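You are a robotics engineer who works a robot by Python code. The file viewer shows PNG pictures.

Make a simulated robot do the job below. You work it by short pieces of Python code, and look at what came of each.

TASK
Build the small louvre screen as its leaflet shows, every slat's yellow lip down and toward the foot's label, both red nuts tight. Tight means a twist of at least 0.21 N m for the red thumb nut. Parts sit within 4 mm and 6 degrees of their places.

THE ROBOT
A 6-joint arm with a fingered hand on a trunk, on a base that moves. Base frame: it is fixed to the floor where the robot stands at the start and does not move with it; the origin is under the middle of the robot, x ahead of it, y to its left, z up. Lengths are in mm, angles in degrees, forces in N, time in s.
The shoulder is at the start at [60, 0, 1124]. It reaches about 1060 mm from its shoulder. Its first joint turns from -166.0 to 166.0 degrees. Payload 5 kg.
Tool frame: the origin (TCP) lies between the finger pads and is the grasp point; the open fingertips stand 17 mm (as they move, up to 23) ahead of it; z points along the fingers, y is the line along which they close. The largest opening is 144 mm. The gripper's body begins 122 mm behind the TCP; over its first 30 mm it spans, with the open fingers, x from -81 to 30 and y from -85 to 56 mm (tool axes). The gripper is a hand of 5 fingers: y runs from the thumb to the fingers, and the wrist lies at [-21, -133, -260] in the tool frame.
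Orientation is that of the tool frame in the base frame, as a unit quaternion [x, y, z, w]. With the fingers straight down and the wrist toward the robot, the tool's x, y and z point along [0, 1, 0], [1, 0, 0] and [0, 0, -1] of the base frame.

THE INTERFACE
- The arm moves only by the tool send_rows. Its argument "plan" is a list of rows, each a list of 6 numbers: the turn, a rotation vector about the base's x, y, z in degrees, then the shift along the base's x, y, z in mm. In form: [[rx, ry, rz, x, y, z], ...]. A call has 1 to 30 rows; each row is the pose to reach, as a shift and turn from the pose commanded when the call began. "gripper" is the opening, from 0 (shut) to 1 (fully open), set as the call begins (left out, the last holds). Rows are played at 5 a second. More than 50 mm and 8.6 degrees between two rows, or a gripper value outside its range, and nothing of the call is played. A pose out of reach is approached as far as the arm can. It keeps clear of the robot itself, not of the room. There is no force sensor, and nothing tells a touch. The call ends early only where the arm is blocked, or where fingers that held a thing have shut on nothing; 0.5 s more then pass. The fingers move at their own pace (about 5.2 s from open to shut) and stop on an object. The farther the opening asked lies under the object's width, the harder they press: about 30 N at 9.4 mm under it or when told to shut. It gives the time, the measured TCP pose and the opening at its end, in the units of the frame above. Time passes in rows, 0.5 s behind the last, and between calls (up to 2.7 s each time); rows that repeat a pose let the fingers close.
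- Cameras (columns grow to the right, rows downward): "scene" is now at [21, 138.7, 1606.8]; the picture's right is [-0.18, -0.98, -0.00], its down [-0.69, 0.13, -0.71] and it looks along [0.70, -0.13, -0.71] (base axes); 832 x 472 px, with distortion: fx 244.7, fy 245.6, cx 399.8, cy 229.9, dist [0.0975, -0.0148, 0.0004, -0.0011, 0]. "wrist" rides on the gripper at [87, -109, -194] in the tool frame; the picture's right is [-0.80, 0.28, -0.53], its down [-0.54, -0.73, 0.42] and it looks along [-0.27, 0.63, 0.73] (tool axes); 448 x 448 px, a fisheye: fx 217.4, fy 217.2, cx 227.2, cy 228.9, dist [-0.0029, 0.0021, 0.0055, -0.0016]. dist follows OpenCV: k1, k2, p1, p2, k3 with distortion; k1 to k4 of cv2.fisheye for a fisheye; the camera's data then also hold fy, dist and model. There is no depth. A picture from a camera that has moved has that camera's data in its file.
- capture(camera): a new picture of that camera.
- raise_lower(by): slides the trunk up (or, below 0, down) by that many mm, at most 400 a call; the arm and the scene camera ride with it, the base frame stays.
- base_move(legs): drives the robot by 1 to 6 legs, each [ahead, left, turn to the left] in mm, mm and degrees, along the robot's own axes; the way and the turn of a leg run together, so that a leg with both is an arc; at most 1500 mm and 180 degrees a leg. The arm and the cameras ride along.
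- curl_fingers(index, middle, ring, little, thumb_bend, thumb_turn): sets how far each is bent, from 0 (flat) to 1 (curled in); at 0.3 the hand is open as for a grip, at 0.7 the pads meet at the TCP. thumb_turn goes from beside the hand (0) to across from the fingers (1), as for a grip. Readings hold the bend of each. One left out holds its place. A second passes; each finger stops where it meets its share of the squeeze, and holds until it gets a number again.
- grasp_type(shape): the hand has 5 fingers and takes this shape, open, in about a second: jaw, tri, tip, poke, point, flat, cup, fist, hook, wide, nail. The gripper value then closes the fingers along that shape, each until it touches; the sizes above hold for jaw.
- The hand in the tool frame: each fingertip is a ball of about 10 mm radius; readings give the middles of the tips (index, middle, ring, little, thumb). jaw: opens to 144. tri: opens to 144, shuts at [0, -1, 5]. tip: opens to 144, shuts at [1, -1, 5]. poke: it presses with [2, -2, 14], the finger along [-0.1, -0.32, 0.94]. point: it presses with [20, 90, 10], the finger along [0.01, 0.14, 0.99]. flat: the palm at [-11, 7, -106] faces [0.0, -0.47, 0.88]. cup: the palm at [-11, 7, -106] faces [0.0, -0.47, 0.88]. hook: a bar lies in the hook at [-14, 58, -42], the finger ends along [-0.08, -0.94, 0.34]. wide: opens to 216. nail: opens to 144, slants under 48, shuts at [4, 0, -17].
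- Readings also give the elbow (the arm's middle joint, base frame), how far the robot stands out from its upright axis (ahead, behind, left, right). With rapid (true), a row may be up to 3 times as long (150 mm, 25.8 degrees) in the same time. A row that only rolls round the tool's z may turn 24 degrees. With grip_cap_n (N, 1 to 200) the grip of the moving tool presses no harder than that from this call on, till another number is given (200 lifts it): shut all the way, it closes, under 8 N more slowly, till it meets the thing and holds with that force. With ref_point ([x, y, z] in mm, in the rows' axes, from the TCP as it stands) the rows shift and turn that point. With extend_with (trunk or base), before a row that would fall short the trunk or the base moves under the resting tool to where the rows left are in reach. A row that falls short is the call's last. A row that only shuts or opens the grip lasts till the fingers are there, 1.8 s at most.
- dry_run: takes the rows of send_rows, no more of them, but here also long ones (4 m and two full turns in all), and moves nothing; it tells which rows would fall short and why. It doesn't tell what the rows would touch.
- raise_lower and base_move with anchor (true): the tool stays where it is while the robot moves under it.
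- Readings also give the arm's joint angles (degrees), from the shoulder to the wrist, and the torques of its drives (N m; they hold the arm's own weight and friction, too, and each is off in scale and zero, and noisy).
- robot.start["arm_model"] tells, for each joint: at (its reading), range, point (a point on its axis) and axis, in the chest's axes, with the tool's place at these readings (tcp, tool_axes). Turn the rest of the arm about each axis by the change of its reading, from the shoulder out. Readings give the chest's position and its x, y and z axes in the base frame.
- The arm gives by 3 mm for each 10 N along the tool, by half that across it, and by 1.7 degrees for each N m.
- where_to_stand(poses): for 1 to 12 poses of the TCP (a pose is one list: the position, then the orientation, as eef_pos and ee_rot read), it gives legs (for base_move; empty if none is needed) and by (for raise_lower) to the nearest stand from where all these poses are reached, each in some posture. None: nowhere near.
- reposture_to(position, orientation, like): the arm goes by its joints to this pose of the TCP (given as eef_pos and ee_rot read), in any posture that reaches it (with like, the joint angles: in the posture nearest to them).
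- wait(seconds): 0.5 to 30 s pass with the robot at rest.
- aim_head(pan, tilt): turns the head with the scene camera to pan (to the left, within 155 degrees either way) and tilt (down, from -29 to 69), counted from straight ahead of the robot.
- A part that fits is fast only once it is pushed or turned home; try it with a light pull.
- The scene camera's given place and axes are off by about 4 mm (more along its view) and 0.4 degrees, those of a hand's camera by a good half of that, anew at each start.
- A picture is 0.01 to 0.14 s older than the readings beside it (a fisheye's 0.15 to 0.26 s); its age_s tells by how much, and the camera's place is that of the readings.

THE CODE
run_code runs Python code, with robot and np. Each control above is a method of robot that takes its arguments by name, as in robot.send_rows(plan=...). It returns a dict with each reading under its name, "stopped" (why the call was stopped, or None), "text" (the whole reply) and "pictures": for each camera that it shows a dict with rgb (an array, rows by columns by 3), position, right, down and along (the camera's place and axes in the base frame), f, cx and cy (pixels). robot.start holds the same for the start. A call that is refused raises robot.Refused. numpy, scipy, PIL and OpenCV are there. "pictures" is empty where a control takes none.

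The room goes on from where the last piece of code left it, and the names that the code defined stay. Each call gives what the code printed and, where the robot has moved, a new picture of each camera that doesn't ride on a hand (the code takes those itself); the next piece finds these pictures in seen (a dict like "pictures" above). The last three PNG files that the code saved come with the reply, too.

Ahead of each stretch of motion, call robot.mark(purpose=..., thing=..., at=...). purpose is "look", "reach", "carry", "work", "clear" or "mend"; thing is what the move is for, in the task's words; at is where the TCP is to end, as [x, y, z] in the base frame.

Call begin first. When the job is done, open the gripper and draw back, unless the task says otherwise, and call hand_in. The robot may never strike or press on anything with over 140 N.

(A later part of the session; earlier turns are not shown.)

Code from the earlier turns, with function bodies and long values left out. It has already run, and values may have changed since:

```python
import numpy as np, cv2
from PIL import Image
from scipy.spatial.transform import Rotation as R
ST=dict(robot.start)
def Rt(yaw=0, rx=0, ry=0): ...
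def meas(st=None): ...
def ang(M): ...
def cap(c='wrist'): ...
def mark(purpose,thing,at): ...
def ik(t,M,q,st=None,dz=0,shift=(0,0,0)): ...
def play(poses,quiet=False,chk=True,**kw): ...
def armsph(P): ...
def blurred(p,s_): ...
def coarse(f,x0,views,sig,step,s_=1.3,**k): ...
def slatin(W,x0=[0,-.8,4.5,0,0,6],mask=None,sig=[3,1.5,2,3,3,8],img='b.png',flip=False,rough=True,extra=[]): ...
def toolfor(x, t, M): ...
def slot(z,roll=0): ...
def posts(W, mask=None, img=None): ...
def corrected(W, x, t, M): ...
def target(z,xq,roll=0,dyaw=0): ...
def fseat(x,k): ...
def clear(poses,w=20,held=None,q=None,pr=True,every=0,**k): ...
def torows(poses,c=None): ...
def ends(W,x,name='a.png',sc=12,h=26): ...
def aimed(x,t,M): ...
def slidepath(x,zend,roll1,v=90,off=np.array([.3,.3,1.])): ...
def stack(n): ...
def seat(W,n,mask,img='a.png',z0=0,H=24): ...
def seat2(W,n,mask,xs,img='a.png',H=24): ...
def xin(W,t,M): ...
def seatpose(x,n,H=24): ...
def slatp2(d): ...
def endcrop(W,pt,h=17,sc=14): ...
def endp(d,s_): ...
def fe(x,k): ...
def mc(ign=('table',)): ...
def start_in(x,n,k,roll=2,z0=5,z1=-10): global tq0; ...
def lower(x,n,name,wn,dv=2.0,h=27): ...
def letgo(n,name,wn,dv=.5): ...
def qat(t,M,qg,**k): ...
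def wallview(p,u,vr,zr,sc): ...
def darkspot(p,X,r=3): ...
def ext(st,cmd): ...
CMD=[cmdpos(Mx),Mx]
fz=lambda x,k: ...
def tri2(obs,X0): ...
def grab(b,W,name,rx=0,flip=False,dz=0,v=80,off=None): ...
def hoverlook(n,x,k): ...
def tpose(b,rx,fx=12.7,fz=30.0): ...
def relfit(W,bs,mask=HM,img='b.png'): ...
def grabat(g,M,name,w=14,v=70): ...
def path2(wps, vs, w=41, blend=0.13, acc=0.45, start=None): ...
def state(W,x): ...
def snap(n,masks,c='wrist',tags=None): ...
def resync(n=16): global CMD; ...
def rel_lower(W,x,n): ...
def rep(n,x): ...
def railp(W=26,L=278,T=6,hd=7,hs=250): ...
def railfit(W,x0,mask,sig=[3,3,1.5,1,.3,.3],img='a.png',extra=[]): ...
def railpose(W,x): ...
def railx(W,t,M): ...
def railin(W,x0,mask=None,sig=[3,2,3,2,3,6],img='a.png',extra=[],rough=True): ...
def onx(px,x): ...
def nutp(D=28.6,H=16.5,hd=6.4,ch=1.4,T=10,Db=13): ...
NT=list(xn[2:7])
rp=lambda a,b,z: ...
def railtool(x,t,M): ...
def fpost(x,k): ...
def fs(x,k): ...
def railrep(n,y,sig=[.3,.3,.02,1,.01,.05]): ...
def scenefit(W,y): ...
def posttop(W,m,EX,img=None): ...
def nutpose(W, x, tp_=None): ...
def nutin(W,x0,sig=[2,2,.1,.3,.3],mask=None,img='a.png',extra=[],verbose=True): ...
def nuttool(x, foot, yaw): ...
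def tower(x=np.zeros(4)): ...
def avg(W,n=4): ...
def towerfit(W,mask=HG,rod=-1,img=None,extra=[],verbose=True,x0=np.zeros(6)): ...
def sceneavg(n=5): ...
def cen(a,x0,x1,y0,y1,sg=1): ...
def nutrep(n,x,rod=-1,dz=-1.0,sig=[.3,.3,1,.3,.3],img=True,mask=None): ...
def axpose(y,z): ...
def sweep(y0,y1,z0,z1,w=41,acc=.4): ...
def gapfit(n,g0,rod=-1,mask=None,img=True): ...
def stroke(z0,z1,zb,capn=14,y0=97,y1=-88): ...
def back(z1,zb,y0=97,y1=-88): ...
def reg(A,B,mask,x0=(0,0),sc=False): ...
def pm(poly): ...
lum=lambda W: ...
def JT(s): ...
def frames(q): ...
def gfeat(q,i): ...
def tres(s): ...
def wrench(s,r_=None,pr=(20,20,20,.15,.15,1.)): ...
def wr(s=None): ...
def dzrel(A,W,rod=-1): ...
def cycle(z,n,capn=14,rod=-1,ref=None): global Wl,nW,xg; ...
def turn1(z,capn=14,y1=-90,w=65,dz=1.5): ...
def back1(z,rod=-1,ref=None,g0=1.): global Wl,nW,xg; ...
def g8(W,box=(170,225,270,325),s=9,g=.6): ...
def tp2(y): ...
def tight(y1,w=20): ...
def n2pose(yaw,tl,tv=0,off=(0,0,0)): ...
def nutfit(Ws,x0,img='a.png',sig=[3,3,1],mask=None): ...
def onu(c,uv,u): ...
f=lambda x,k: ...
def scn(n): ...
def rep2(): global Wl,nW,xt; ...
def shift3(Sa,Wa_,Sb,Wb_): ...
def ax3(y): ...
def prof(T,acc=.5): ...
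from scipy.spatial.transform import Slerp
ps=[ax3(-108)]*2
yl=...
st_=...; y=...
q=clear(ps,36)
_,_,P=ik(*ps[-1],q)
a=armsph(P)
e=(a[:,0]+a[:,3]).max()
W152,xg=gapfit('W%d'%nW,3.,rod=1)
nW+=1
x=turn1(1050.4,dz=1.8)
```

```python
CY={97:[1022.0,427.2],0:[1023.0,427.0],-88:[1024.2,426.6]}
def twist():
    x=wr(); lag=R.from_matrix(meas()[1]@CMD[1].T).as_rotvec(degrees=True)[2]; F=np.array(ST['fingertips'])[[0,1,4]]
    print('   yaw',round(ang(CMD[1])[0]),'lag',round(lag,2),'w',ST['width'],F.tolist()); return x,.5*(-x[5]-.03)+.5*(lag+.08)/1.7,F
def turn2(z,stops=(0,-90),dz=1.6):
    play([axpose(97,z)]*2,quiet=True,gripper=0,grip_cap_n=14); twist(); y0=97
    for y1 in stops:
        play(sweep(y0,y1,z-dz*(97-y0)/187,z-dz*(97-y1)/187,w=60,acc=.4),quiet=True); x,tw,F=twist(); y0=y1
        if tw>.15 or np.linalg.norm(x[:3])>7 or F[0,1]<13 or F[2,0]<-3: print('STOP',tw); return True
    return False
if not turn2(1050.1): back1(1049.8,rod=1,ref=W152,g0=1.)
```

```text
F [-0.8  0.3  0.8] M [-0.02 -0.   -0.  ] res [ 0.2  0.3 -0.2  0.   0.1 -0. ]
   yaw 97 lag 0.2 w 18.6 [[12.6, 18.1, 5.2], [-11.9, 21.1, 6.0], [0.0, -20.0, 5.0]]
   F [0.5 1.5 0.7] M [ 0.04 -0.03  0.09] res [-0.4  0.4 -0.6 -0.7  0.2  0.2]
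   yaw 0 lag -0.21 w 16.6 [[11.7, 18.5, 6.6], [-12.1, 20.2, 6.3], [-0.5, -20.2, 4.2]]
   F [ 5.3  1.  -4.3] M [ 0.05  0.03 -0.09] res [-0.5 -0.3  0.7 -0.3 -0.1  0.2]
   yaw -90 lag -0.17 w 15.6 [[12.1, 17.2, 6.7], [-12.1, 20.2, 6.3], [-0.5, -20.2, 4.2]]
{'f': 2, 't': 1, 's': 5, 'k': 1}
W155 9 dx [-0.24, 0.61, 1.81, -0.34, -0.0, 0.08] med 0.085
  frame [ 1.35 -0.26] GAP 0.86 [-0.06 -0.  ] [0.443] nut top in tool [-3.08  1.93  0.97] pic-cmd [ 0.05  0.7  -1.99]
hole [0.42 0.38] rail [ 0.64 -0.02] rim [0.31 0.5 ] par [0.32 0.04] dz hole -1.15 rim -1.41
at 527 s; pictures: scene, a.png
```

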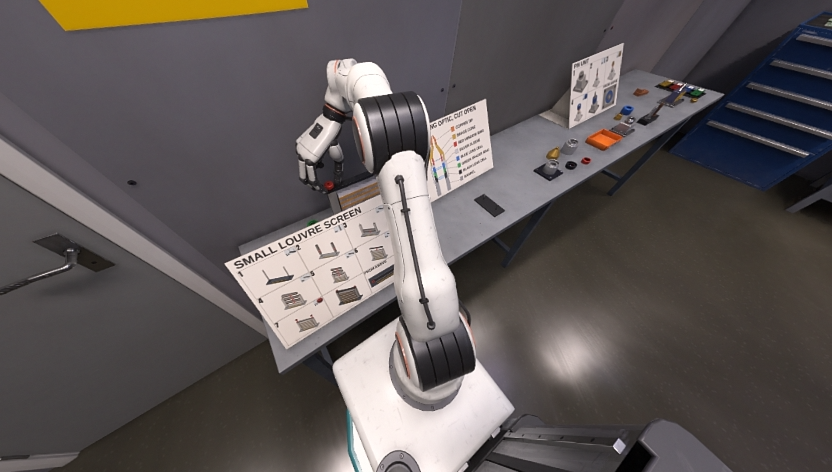

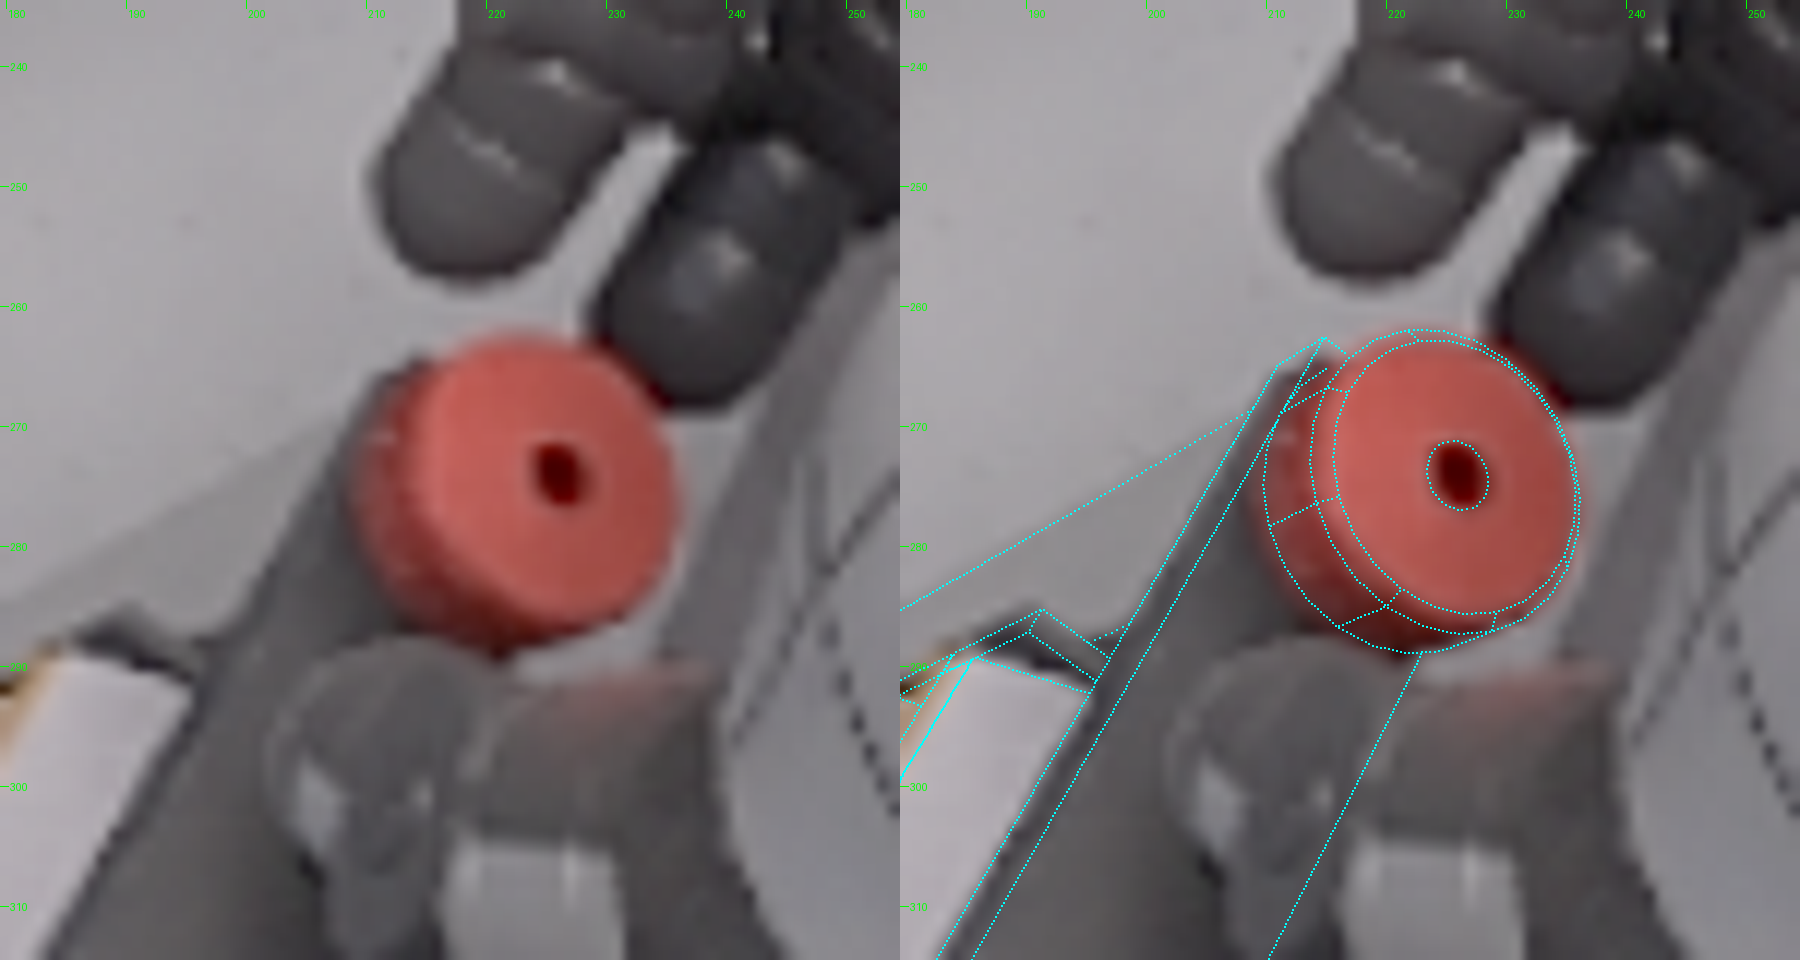

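```python
CY={97:[1022.2,427.2],0:[1023.0,426.9],-88:[1023.7,426.5]}
if not turn2(1049.9,dz=1.2): back1(1049.6,rod=1,ref=W152,g0=.5)
```

```text
F [-0.4  0.3  0.1] M [-0.    0.03  0.07] res [ 0.1 -0.7  0.8  0.1 -0.2 -0. ]
   yaw 97 lag -0.02 w 18.0 [[12.1, 16.8, 6.0], [-12.7, 21.5, 5.8], [0.0, -20.0, 4.0]]
   F [ 1.8 -2.8  2.1] M [-0.05 -0.01 -0.09] res [ 0.6  0.3 -0.3  0.6  0.2 -0.3]
   yaw 0 lag -0.11 w 16.9 [[12.7, 16.7, 5.3], [-12.1, 20.7, 5.8], [0.0, -20.0, 4.0]]
   F [2.  1.1 2.6] M [-0.02  0.03 -0.09] res [ 0.1 -0.8  0.8  0.1 -0.3  0.1]
   yaw -90 lag -0.17 w 16.2 [[11.8, 16.7, 5.6], [-12.1, 21.2, 6.6], [0.0, -20.0, 4.0]]
{'f': 2, 't': 1, 's': 5, 'k': 1}
W156 9 dx [-0.35, 0.79, 1.3, -0.03, 0.11, -0.01] med 0.1
  frame [ 1.11 -0.19] GAP 0.82 [-0.08  0.02] [0.419] nut top in tool [-1.75  1.29  3.01] pic-cmd [0.84 1.57 0.2 ]
hole [-1.85  0.75] rail [-1.14  0.41] rim [-1.52  0.96] par [0.1  0.02] dz hole -1.57 rim -1.21
at 539 s; pictures: scene, a.png
```

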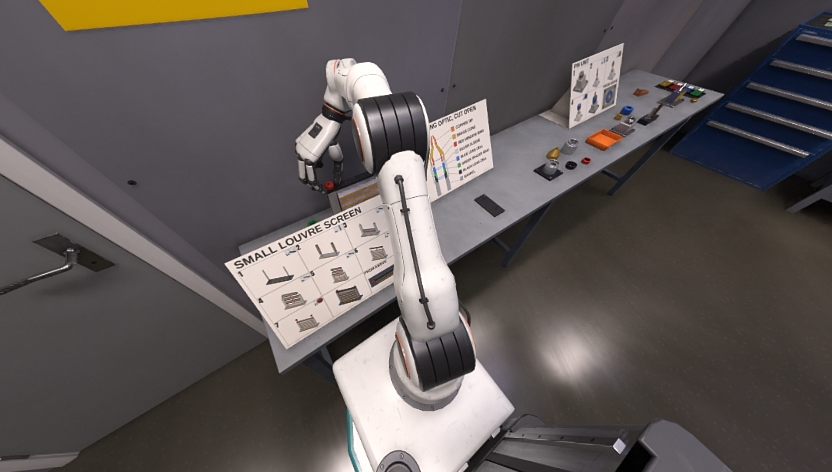

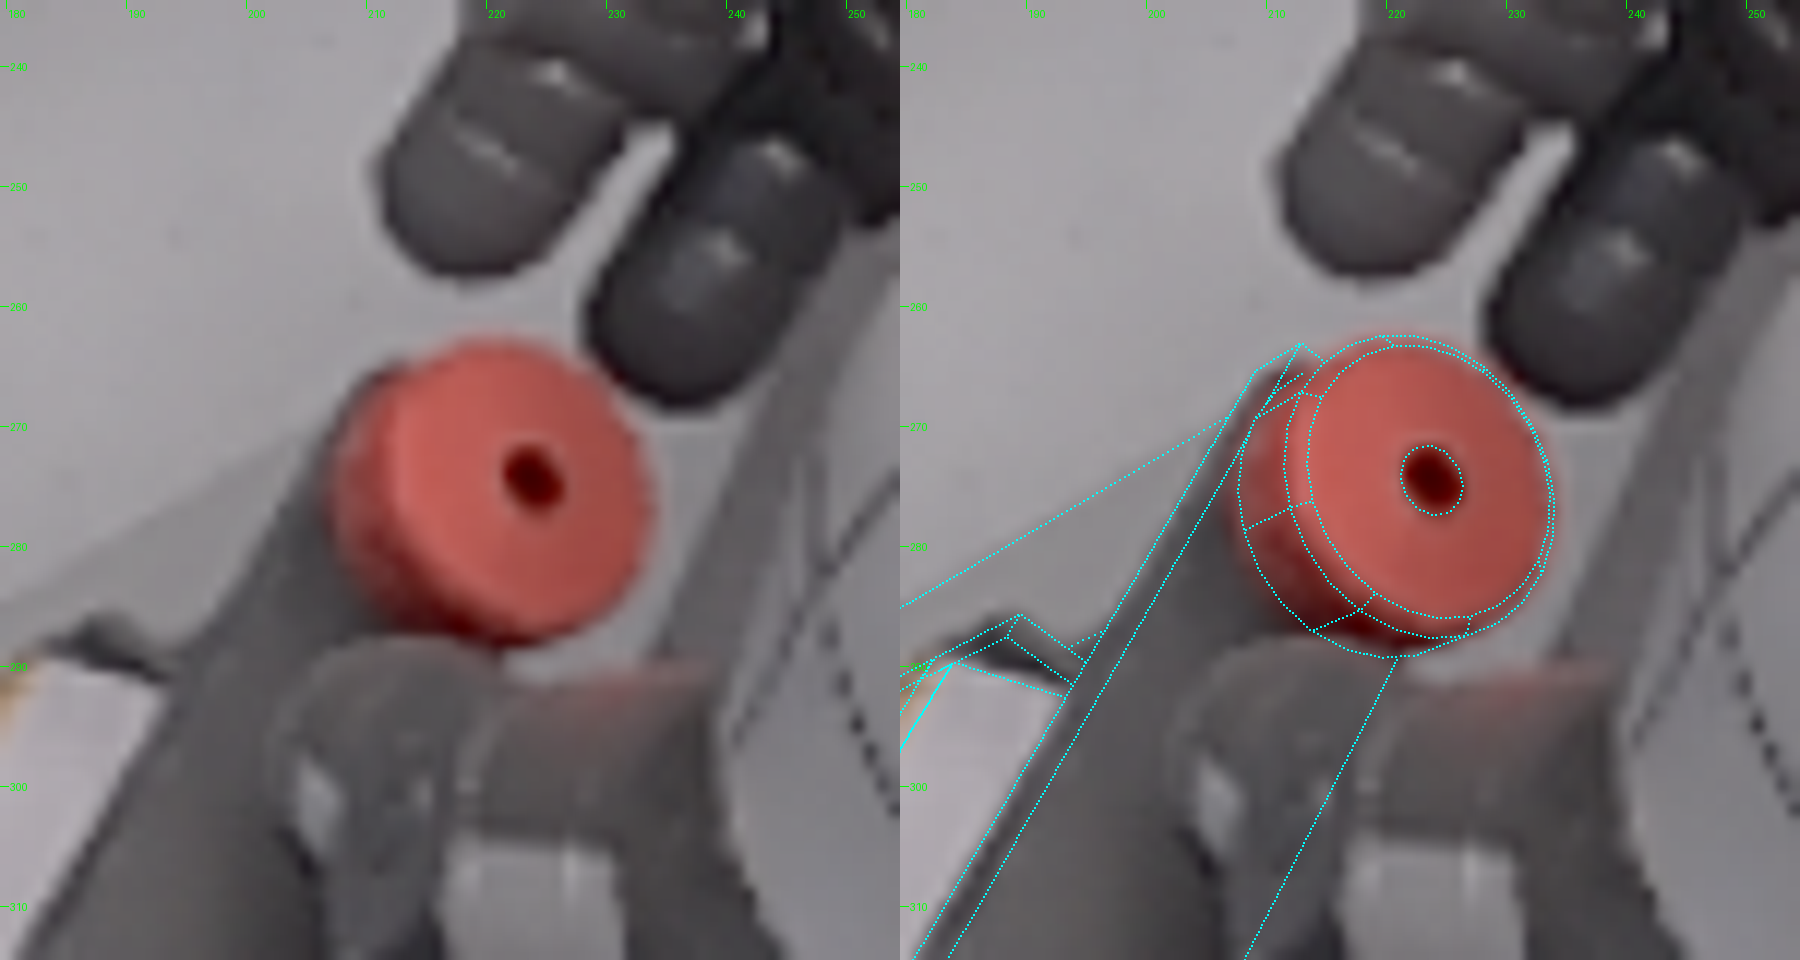

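```python
if not turn2(1049.6,dz=1.2): back1(1049.4,rod=1,ref=W152,g0=.3)
```

```text
F [ 0.3  1.  -1.1] M [ 0.   -0.04 -0.06] res [-0.1  0.9 -1.  -0.2  0.3  0. ]
   yaw 97 lag -0.02 w 16.4 [[13.2, 16.9, 5.9], [-13.7, 20.3, 6.1], [-0.5, -21.6, 4.6]]
   F [-0.  2. -2.] M [-0.03  0.07  0.06] res [ 0.4 -0.9  1.3  0.8 -0.5 -0.2]
   yaw 0 lag 0.14 w 16.0 [[12.3, 15.4, 5.3], [-12.2, 20.2, 5.7], [-0.7, -21.3, 4.5]]
   F [ 2.3  1.7 -0.1] M [ 0.04  0.03 -0.02] res [-0.3 -0.3  0.6 -0.2 -0.1  0.1]
   yaw -90 lag 0.18 w 17.6 [[12.9, 16.2, 6.5], [-12.2, 20.2, 5.7], [0.2, -20.1, 4.3]]
{'f': 2, 't': 1, 's': 5, 'k': 1}
W157 9 dx [-0.29, -0.34, 1.11, -0.18, 0.32, 0.43] med 0.143
  frame [1.19 0.24] GAP 0.1 [-0.   -0.07] [0.458] nut top in tool [-2.28  3.17  2.84] pic-cmd [ 0.67  0.   -0.48]
hole [-0.55 -0.53] rail [ 0.13 -0.95] rim [-0.73 -0.35] par [ 0.19 -0.04] dz hole -1.75 rim -2.19
at 551 s; pictures: scene, a.png
```

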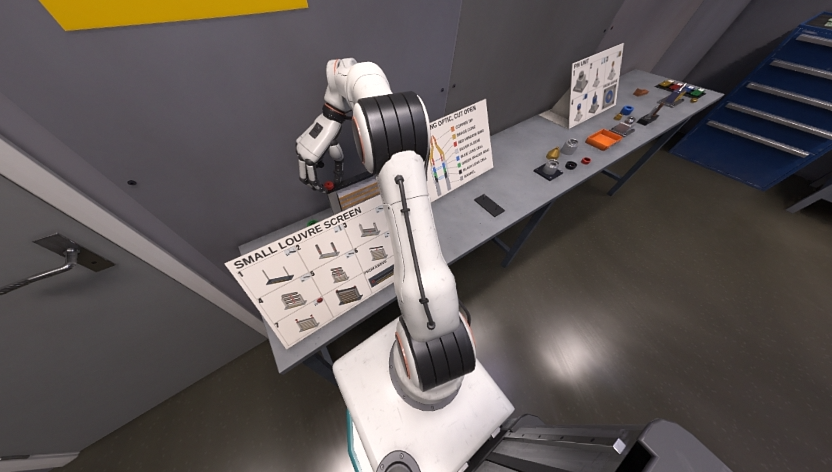

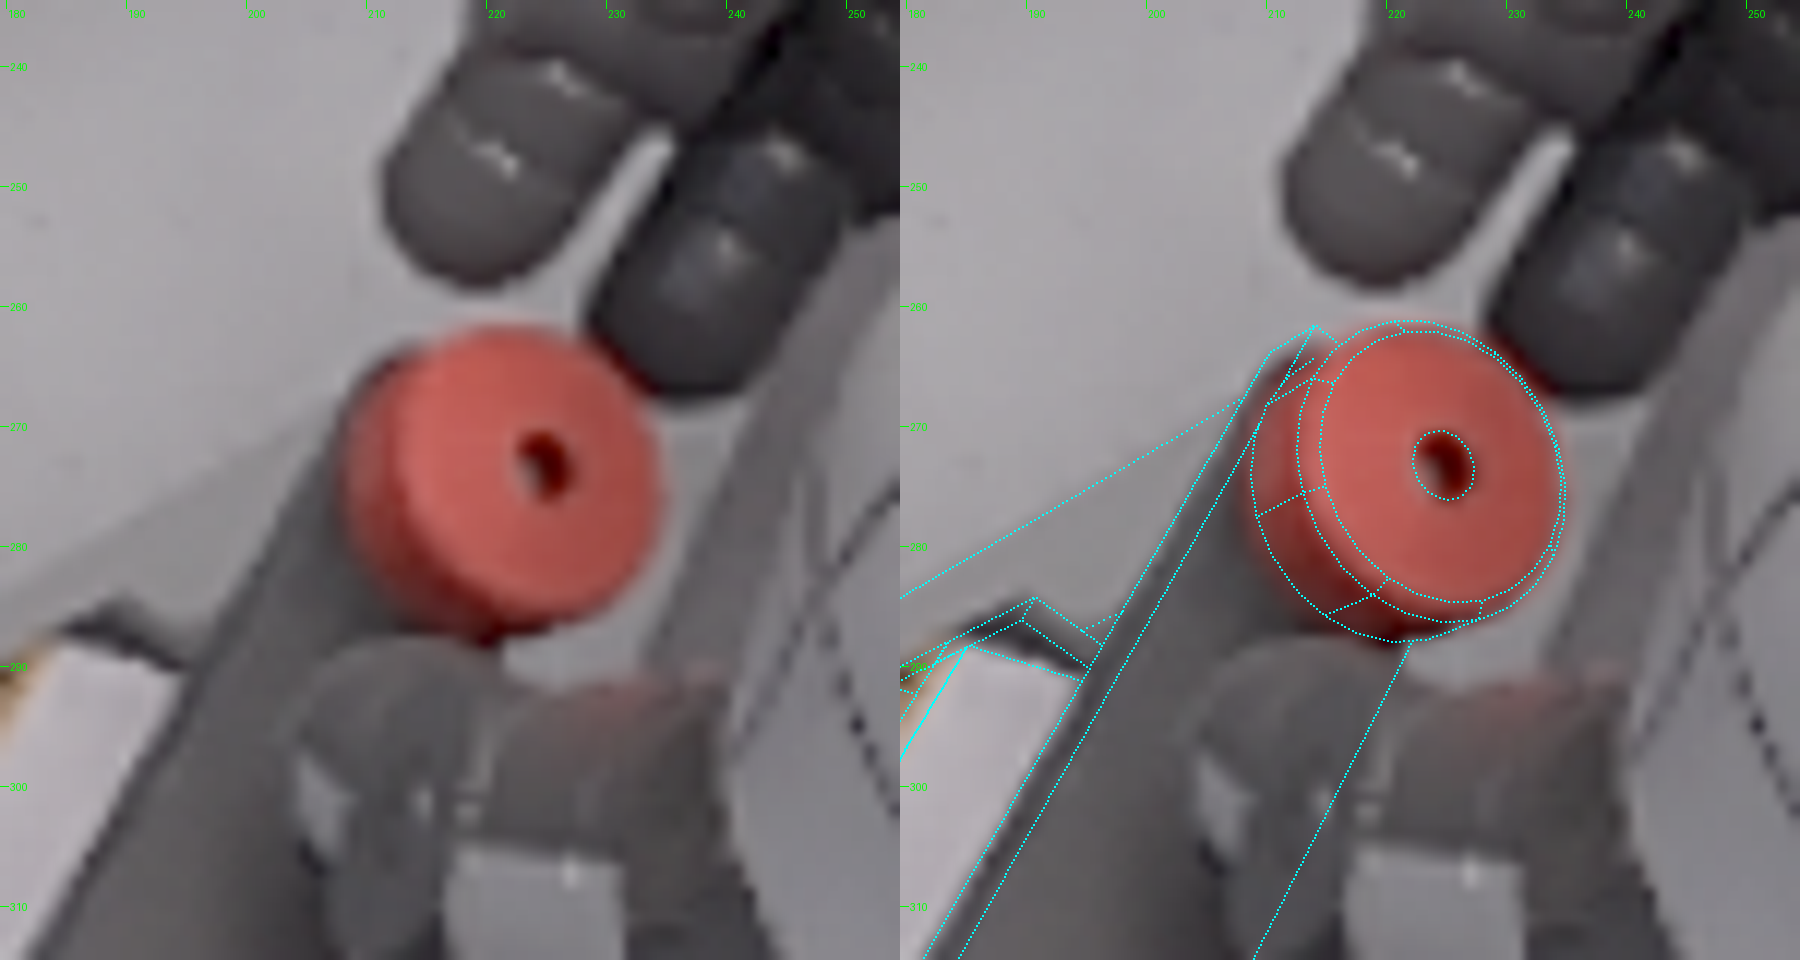

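```python
if not turn2(1049.4,stops=(40,-20,-90),dz=1.1): back1(1049.3,rod=1,ref=W152,g0=0.)
```

```text
F [ 0.7 -1.4 -0.2] M [-0.02  0.01  0.04] res [ 0.2 -0.   0.1  0.1  0.  -0. ]
   yaw 97 lag -0.02 w 20.7 [[12.8, 17.2, 6.1], [-12.3, 22.0, 4.4], [0.9, -19.9, 4.0]]
   F [ 0.7 -1.8 -0.6] M [-0.05 -0.01 -0.08] res [ 0.4  0.6 -0.3  0.2  0.2 -0.1]
   yaw 40 lag 0.0 w 19.0 [[12.8, 17.2, 6.1], [-12.9, 21.1, 6.1], [0.3, -19.6, 3.7]]
   F [ 0.2 -1.8  0.6] M [0.03 0.05 0.02] res [-0.3 -0.7  1.1 -0.6 -0.3  0.3]
   yaw -20 lag 0.03 w 20.8 [[11.6, 17.0, 5.3], [-12.2, 21.2, 5.5], [0.3, -19.6, 3.7]]
   F [ 0.5  0.9 -2.6] M [ 0.02  0.02 -0.08] res [-0.2 -0.3  0.4 -0.1 -0.1  0.1]
   yaw -90 lag 0.07 w 19.1 [[11.8, 16.4, 6.2], [-12.8, 21.4, 5.8], [0.3, -19.6, 3.7]]
{'f': 2, 't': 1, 's': 5, 'k': 1}
W158 9 dx [-0.77, 0.61, 1.64, -0.11, 0.17, 0.19] med 0.132
  frame [1.77 0.26] GAP -0.2 [-0.05 -0.01] [0.474] nut top in tool [-3.09  2.19  3.71] pic-cmd [0.31 0.93 0.19]
hole [-0.61  0.85] rail [0.21 0.27] rim [-0.81  1.1 ] par [ 0.13 -0.07] dz hole -2.04 rim -2.57
at 564 s; pictures: scene, a.png
```

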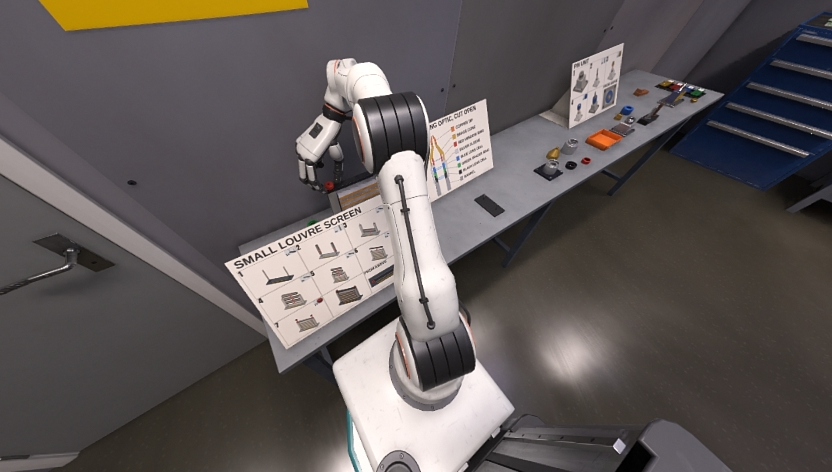

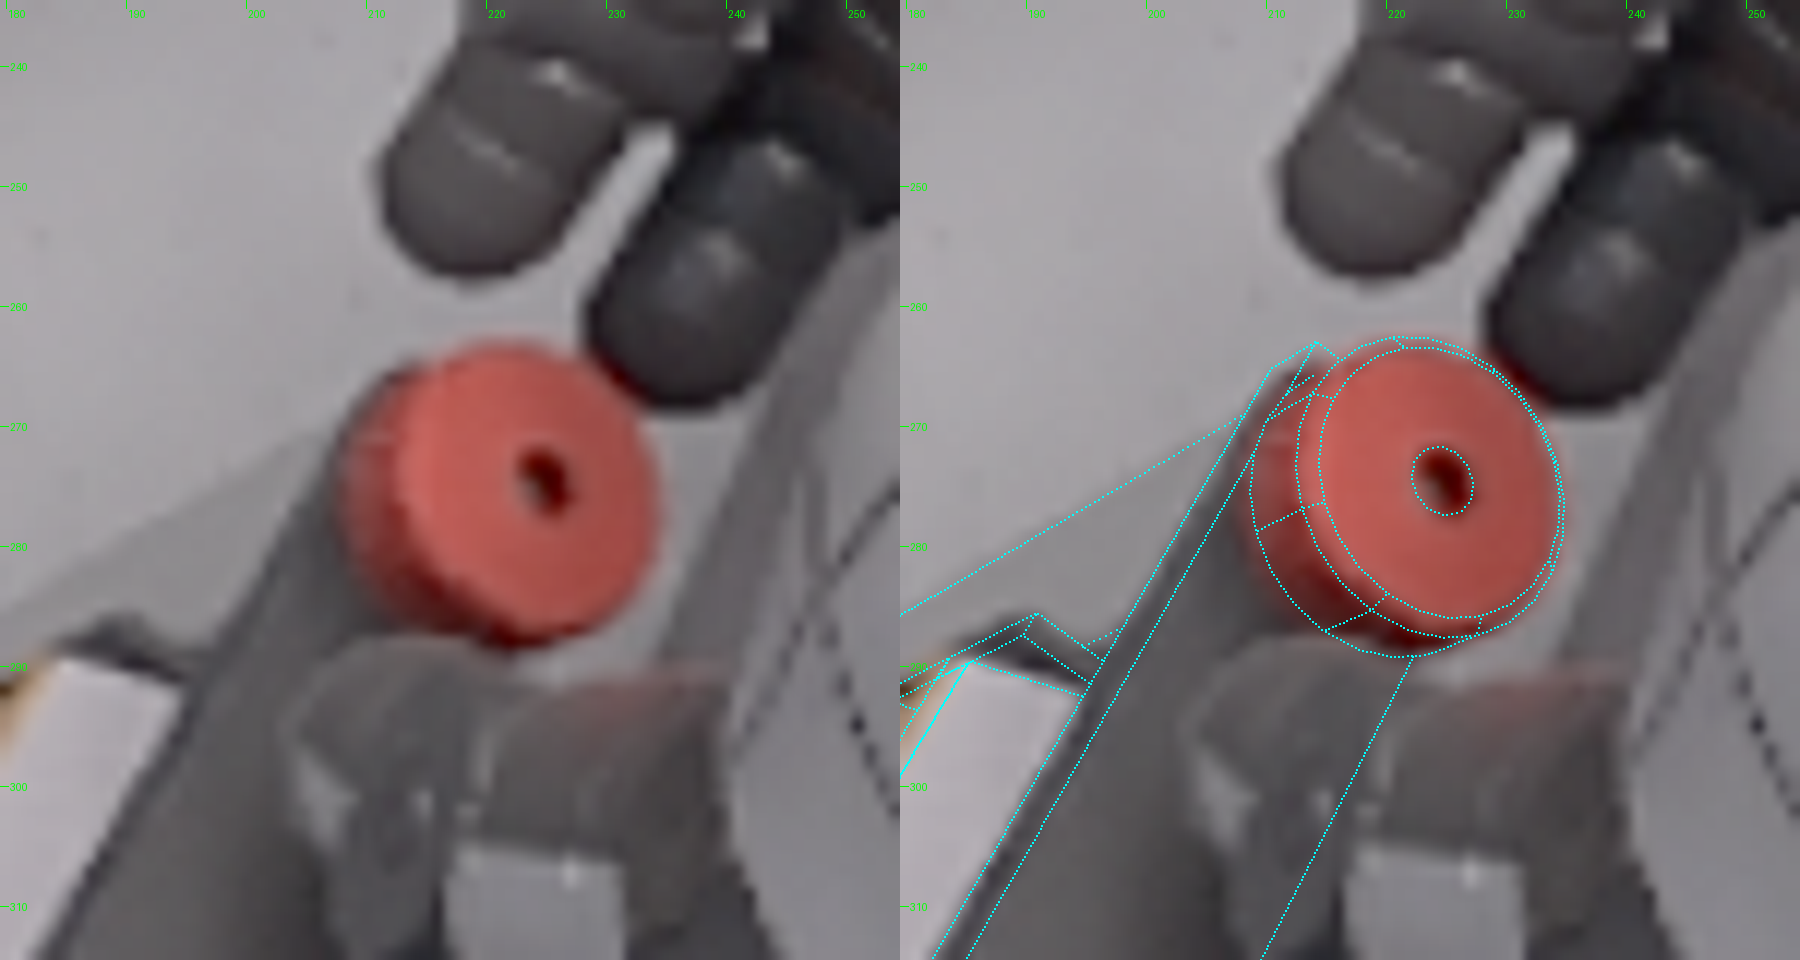

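```python
if not turn2(1049.0,stops=(40,-20,-90),dz=.9): back1(1049.0,rod=1,ref=W152,g0=-.5)
```

```text
F [ 1.4 -1.1  0.7] M [-0.   -0.   -0.02] res [ 0.   0.1 -0.1 -0.   0.  -0. ]
   yaw 97 lag 0.09 w 18.7 [[12.5, 17.2, 6.1], [-12.9, 21.5, 5.2], [0.1, -21.7, 4.2]]
   F [ 1.6 -1.7 -0.4] M [ 0.01 -0.04 -0.06] res [-0.1  0.6 -0.8 -0.3  0.2  0.1]
   yaw 40 lag -0.35 w 18.9 [[12.1, 17.4, 5.0], [-12.8, 20.8, 4.7], [0.6, -19.6, 4.3]]
   F [ 0.4 -1.3  0.6] M [-0.07  0.09  0.  ] res [ 0.7 -1.3  1.6  0.6 -0.8  0. ]
   yaw -20 lag 0.03 w 18.2 [[12.2, 16.5, 5.7], [-12.2, 20.9, 6.0], [-1.5, -21.2, 4.2]]
   F [0.6 1.9 1.1] M [ 0.02  0.05 -0.  ] res [-0.2 -0.8  1.1 -0.1 -0.3  0.2]
   yaw -90 lag -0.06 w 18.0 [[12.5, 15.5, 6.1], [-12.2, 20.9, 6.0], [-1.5, -21.2, 4.2]]
{'f': 2, 't': 1, 's': 5, 'k': 1}
W159 9 dx [0.33, 0.54, 0.0, 0.0, 0.17, 0.06] med 0.079
  frame [0.98 0.23] GAP -1.04 [-0.01 -0.  ] [0.47] nut top in tool [-2.15  3.18  4.1 ] pic-cmd [0.61 0.03 0.02]
hole [-1.31 -0.34] rail [-0.26 -0.76] rim [-1.35 -0.15] par [ 0.18 -0.07] dz hole -2.34 rim -2.55
at 577 s; pictures: scene, a.png
```

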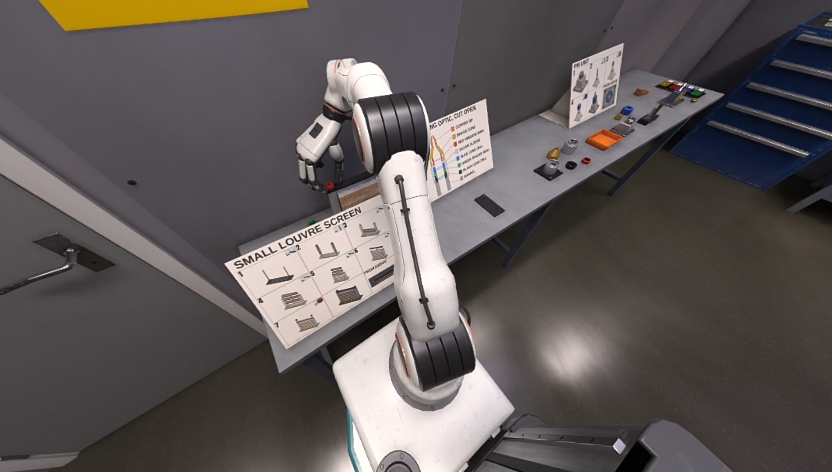

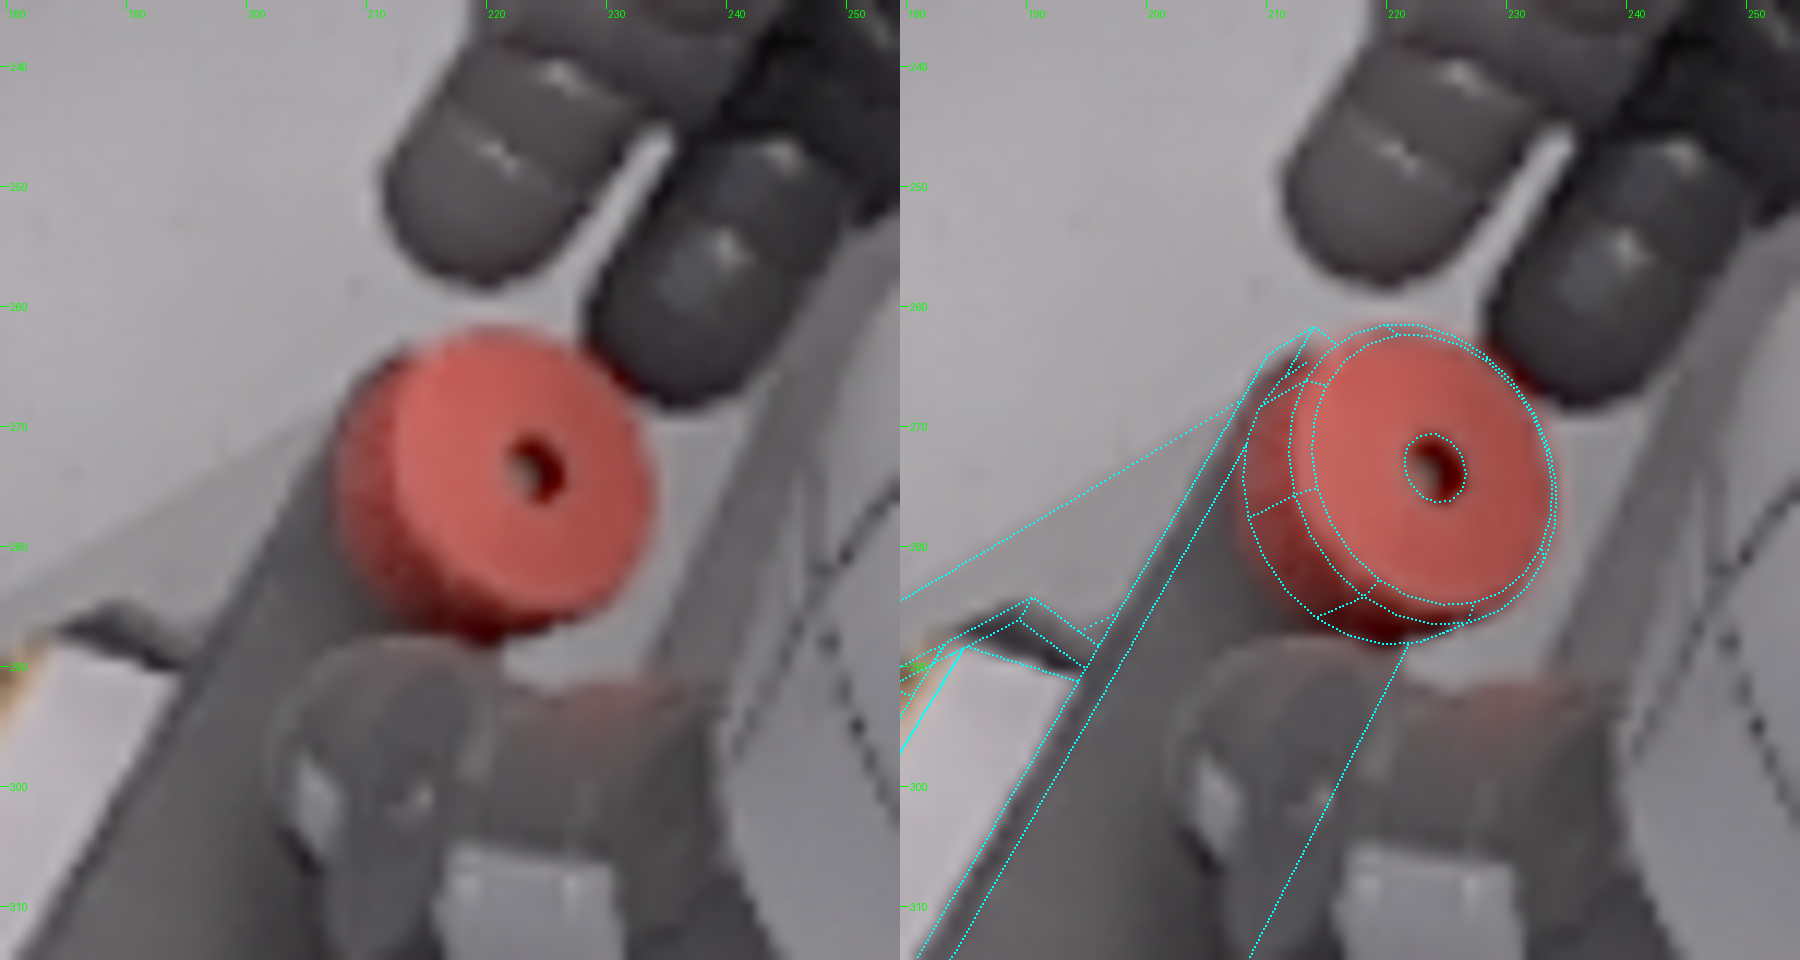

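```python
if not turn2(1048.8,stops=(40,-20,-90),dz=.8): back1(1048.8,rod=1,ref=W152,g0=-1.)
```

```text
F [ 0.3 -1.1 -0.9] M [0.01 0.02 0.05] res [-0.  -0.7  0.7  0.1 -0.2  0. ]
   yaw 97 lag -0.02 w 20.1 [[12.7, 18.1, 5.6], [-13.1, 21.1, 6.4], [-0.3, -20.5, 4.2]]
   F [ 1.8 -2.2 -0.2] M [ 0.02 -0.04 -0.1 ] res [-0.3  0.5 -0.8 -0.4  0.1  0.2]
   yaw 40 lag 0.07 w 21.8 [[13.1, 16.6, 5.0], [-12.2, 21.7, 5.6], [-1.5, -20.3, 3.0]]
   F [-0.7 -3.5  1.3] M [-0.05  0.02 -0.24] res [ 0.5 -0.3  0.3  0.6 -0.2 -0.2]
   yaw -20 lag 0.69 w 20.9 [[11.8, 16.1, 5.0], [-11.9, 21.9, 5.9], [-0.5, -19.9, 3.8]]
STOP 0.33484449639875413
at 583 s; pictures: scene
```

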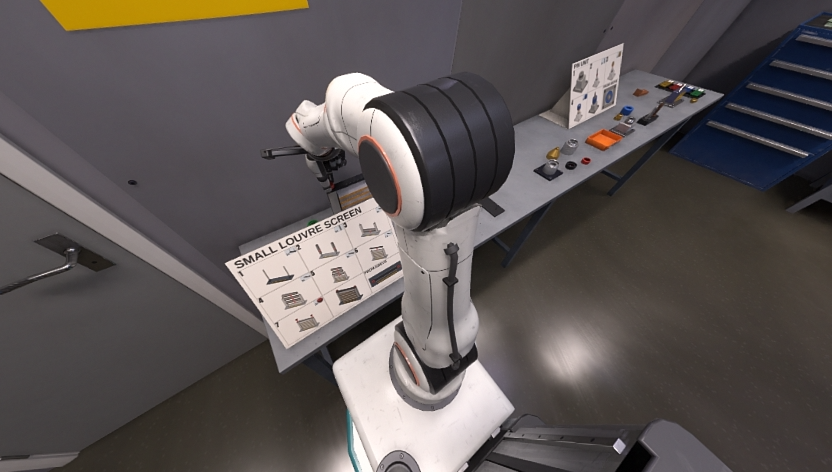

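```python
Wa2=avg(cap(),3)
mark('work','second red nut',axpose(-35,1048.3)[0])
play([axpose(-20,1048.3)]*3+[axpose(y,1048.3) for y in(-23,-27,-30,-32)],quiet=True,gripper=0,grip_cap_n=28); print(twist()[1])
Wb2=avg(cap(),3)
Image.fromarray(np.hstack([g8(Wa2),g8(Wb2)])).save('a.png')
```

```text
F [ 1.5 -6.9 -0.1] M [-0.05  0.06 -0.28] res [ 0.5 -1.1  1.3  0.2 -0.6  0.1]
   yaw -32 lag 0.54 w 18.2 [[12.1, 14.2, 4.2], [-11.8, 21.3, 5.5], [-2.6, -19.3, 4.0]]
0.30850938179981824
at 585 s; pictures: scene, a.png
```

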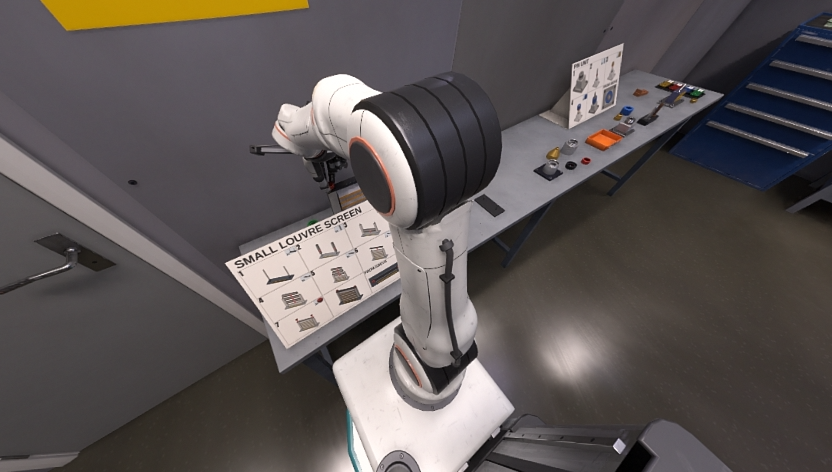

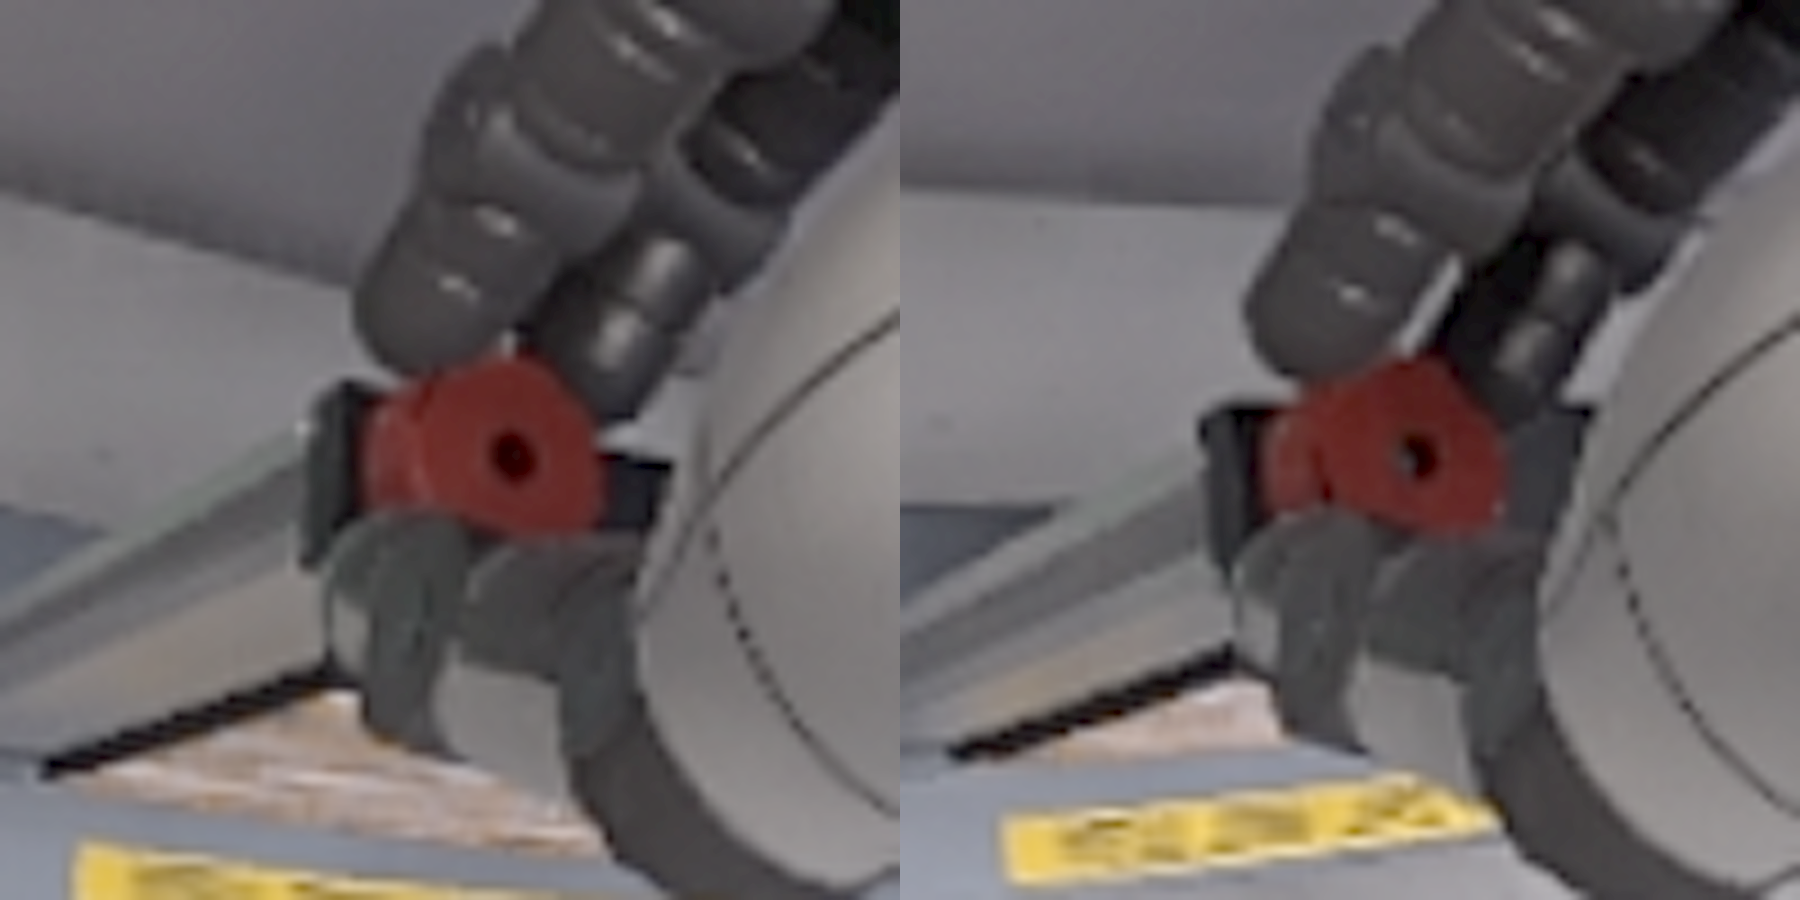

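```python
ps=[(axpose(y,1048.3)[0]+np.array([-.1,.9,0])*k,Rt(y)) for y,k in((-35,.4),(-39,.8),(-42,1),(-44,1))]
mark('work','second red nut',ps[-1][0])
play(ps,quiet=True); print(twist()[1])
Wc2=avg(cap(),3)
Image.fromarray(np.hstack([g8(Wb2),g8(Wc2)])).save('a.png')
```

```text
F [-3.5 -6.7  2.7] M [-0.05  0.01 -0.33] res [ 0.5 -0.4  0.3  0.4 -0.3 -0.1]
   yaw -44 lag 0.69 w 16.3 [[12.4, 11.8, 3.4], [-10.9, 21.9, 6.1], [3.0, -18.5, 4.3]]
0.3762569339453691
at 586 s; pictures: scene, a.png
```

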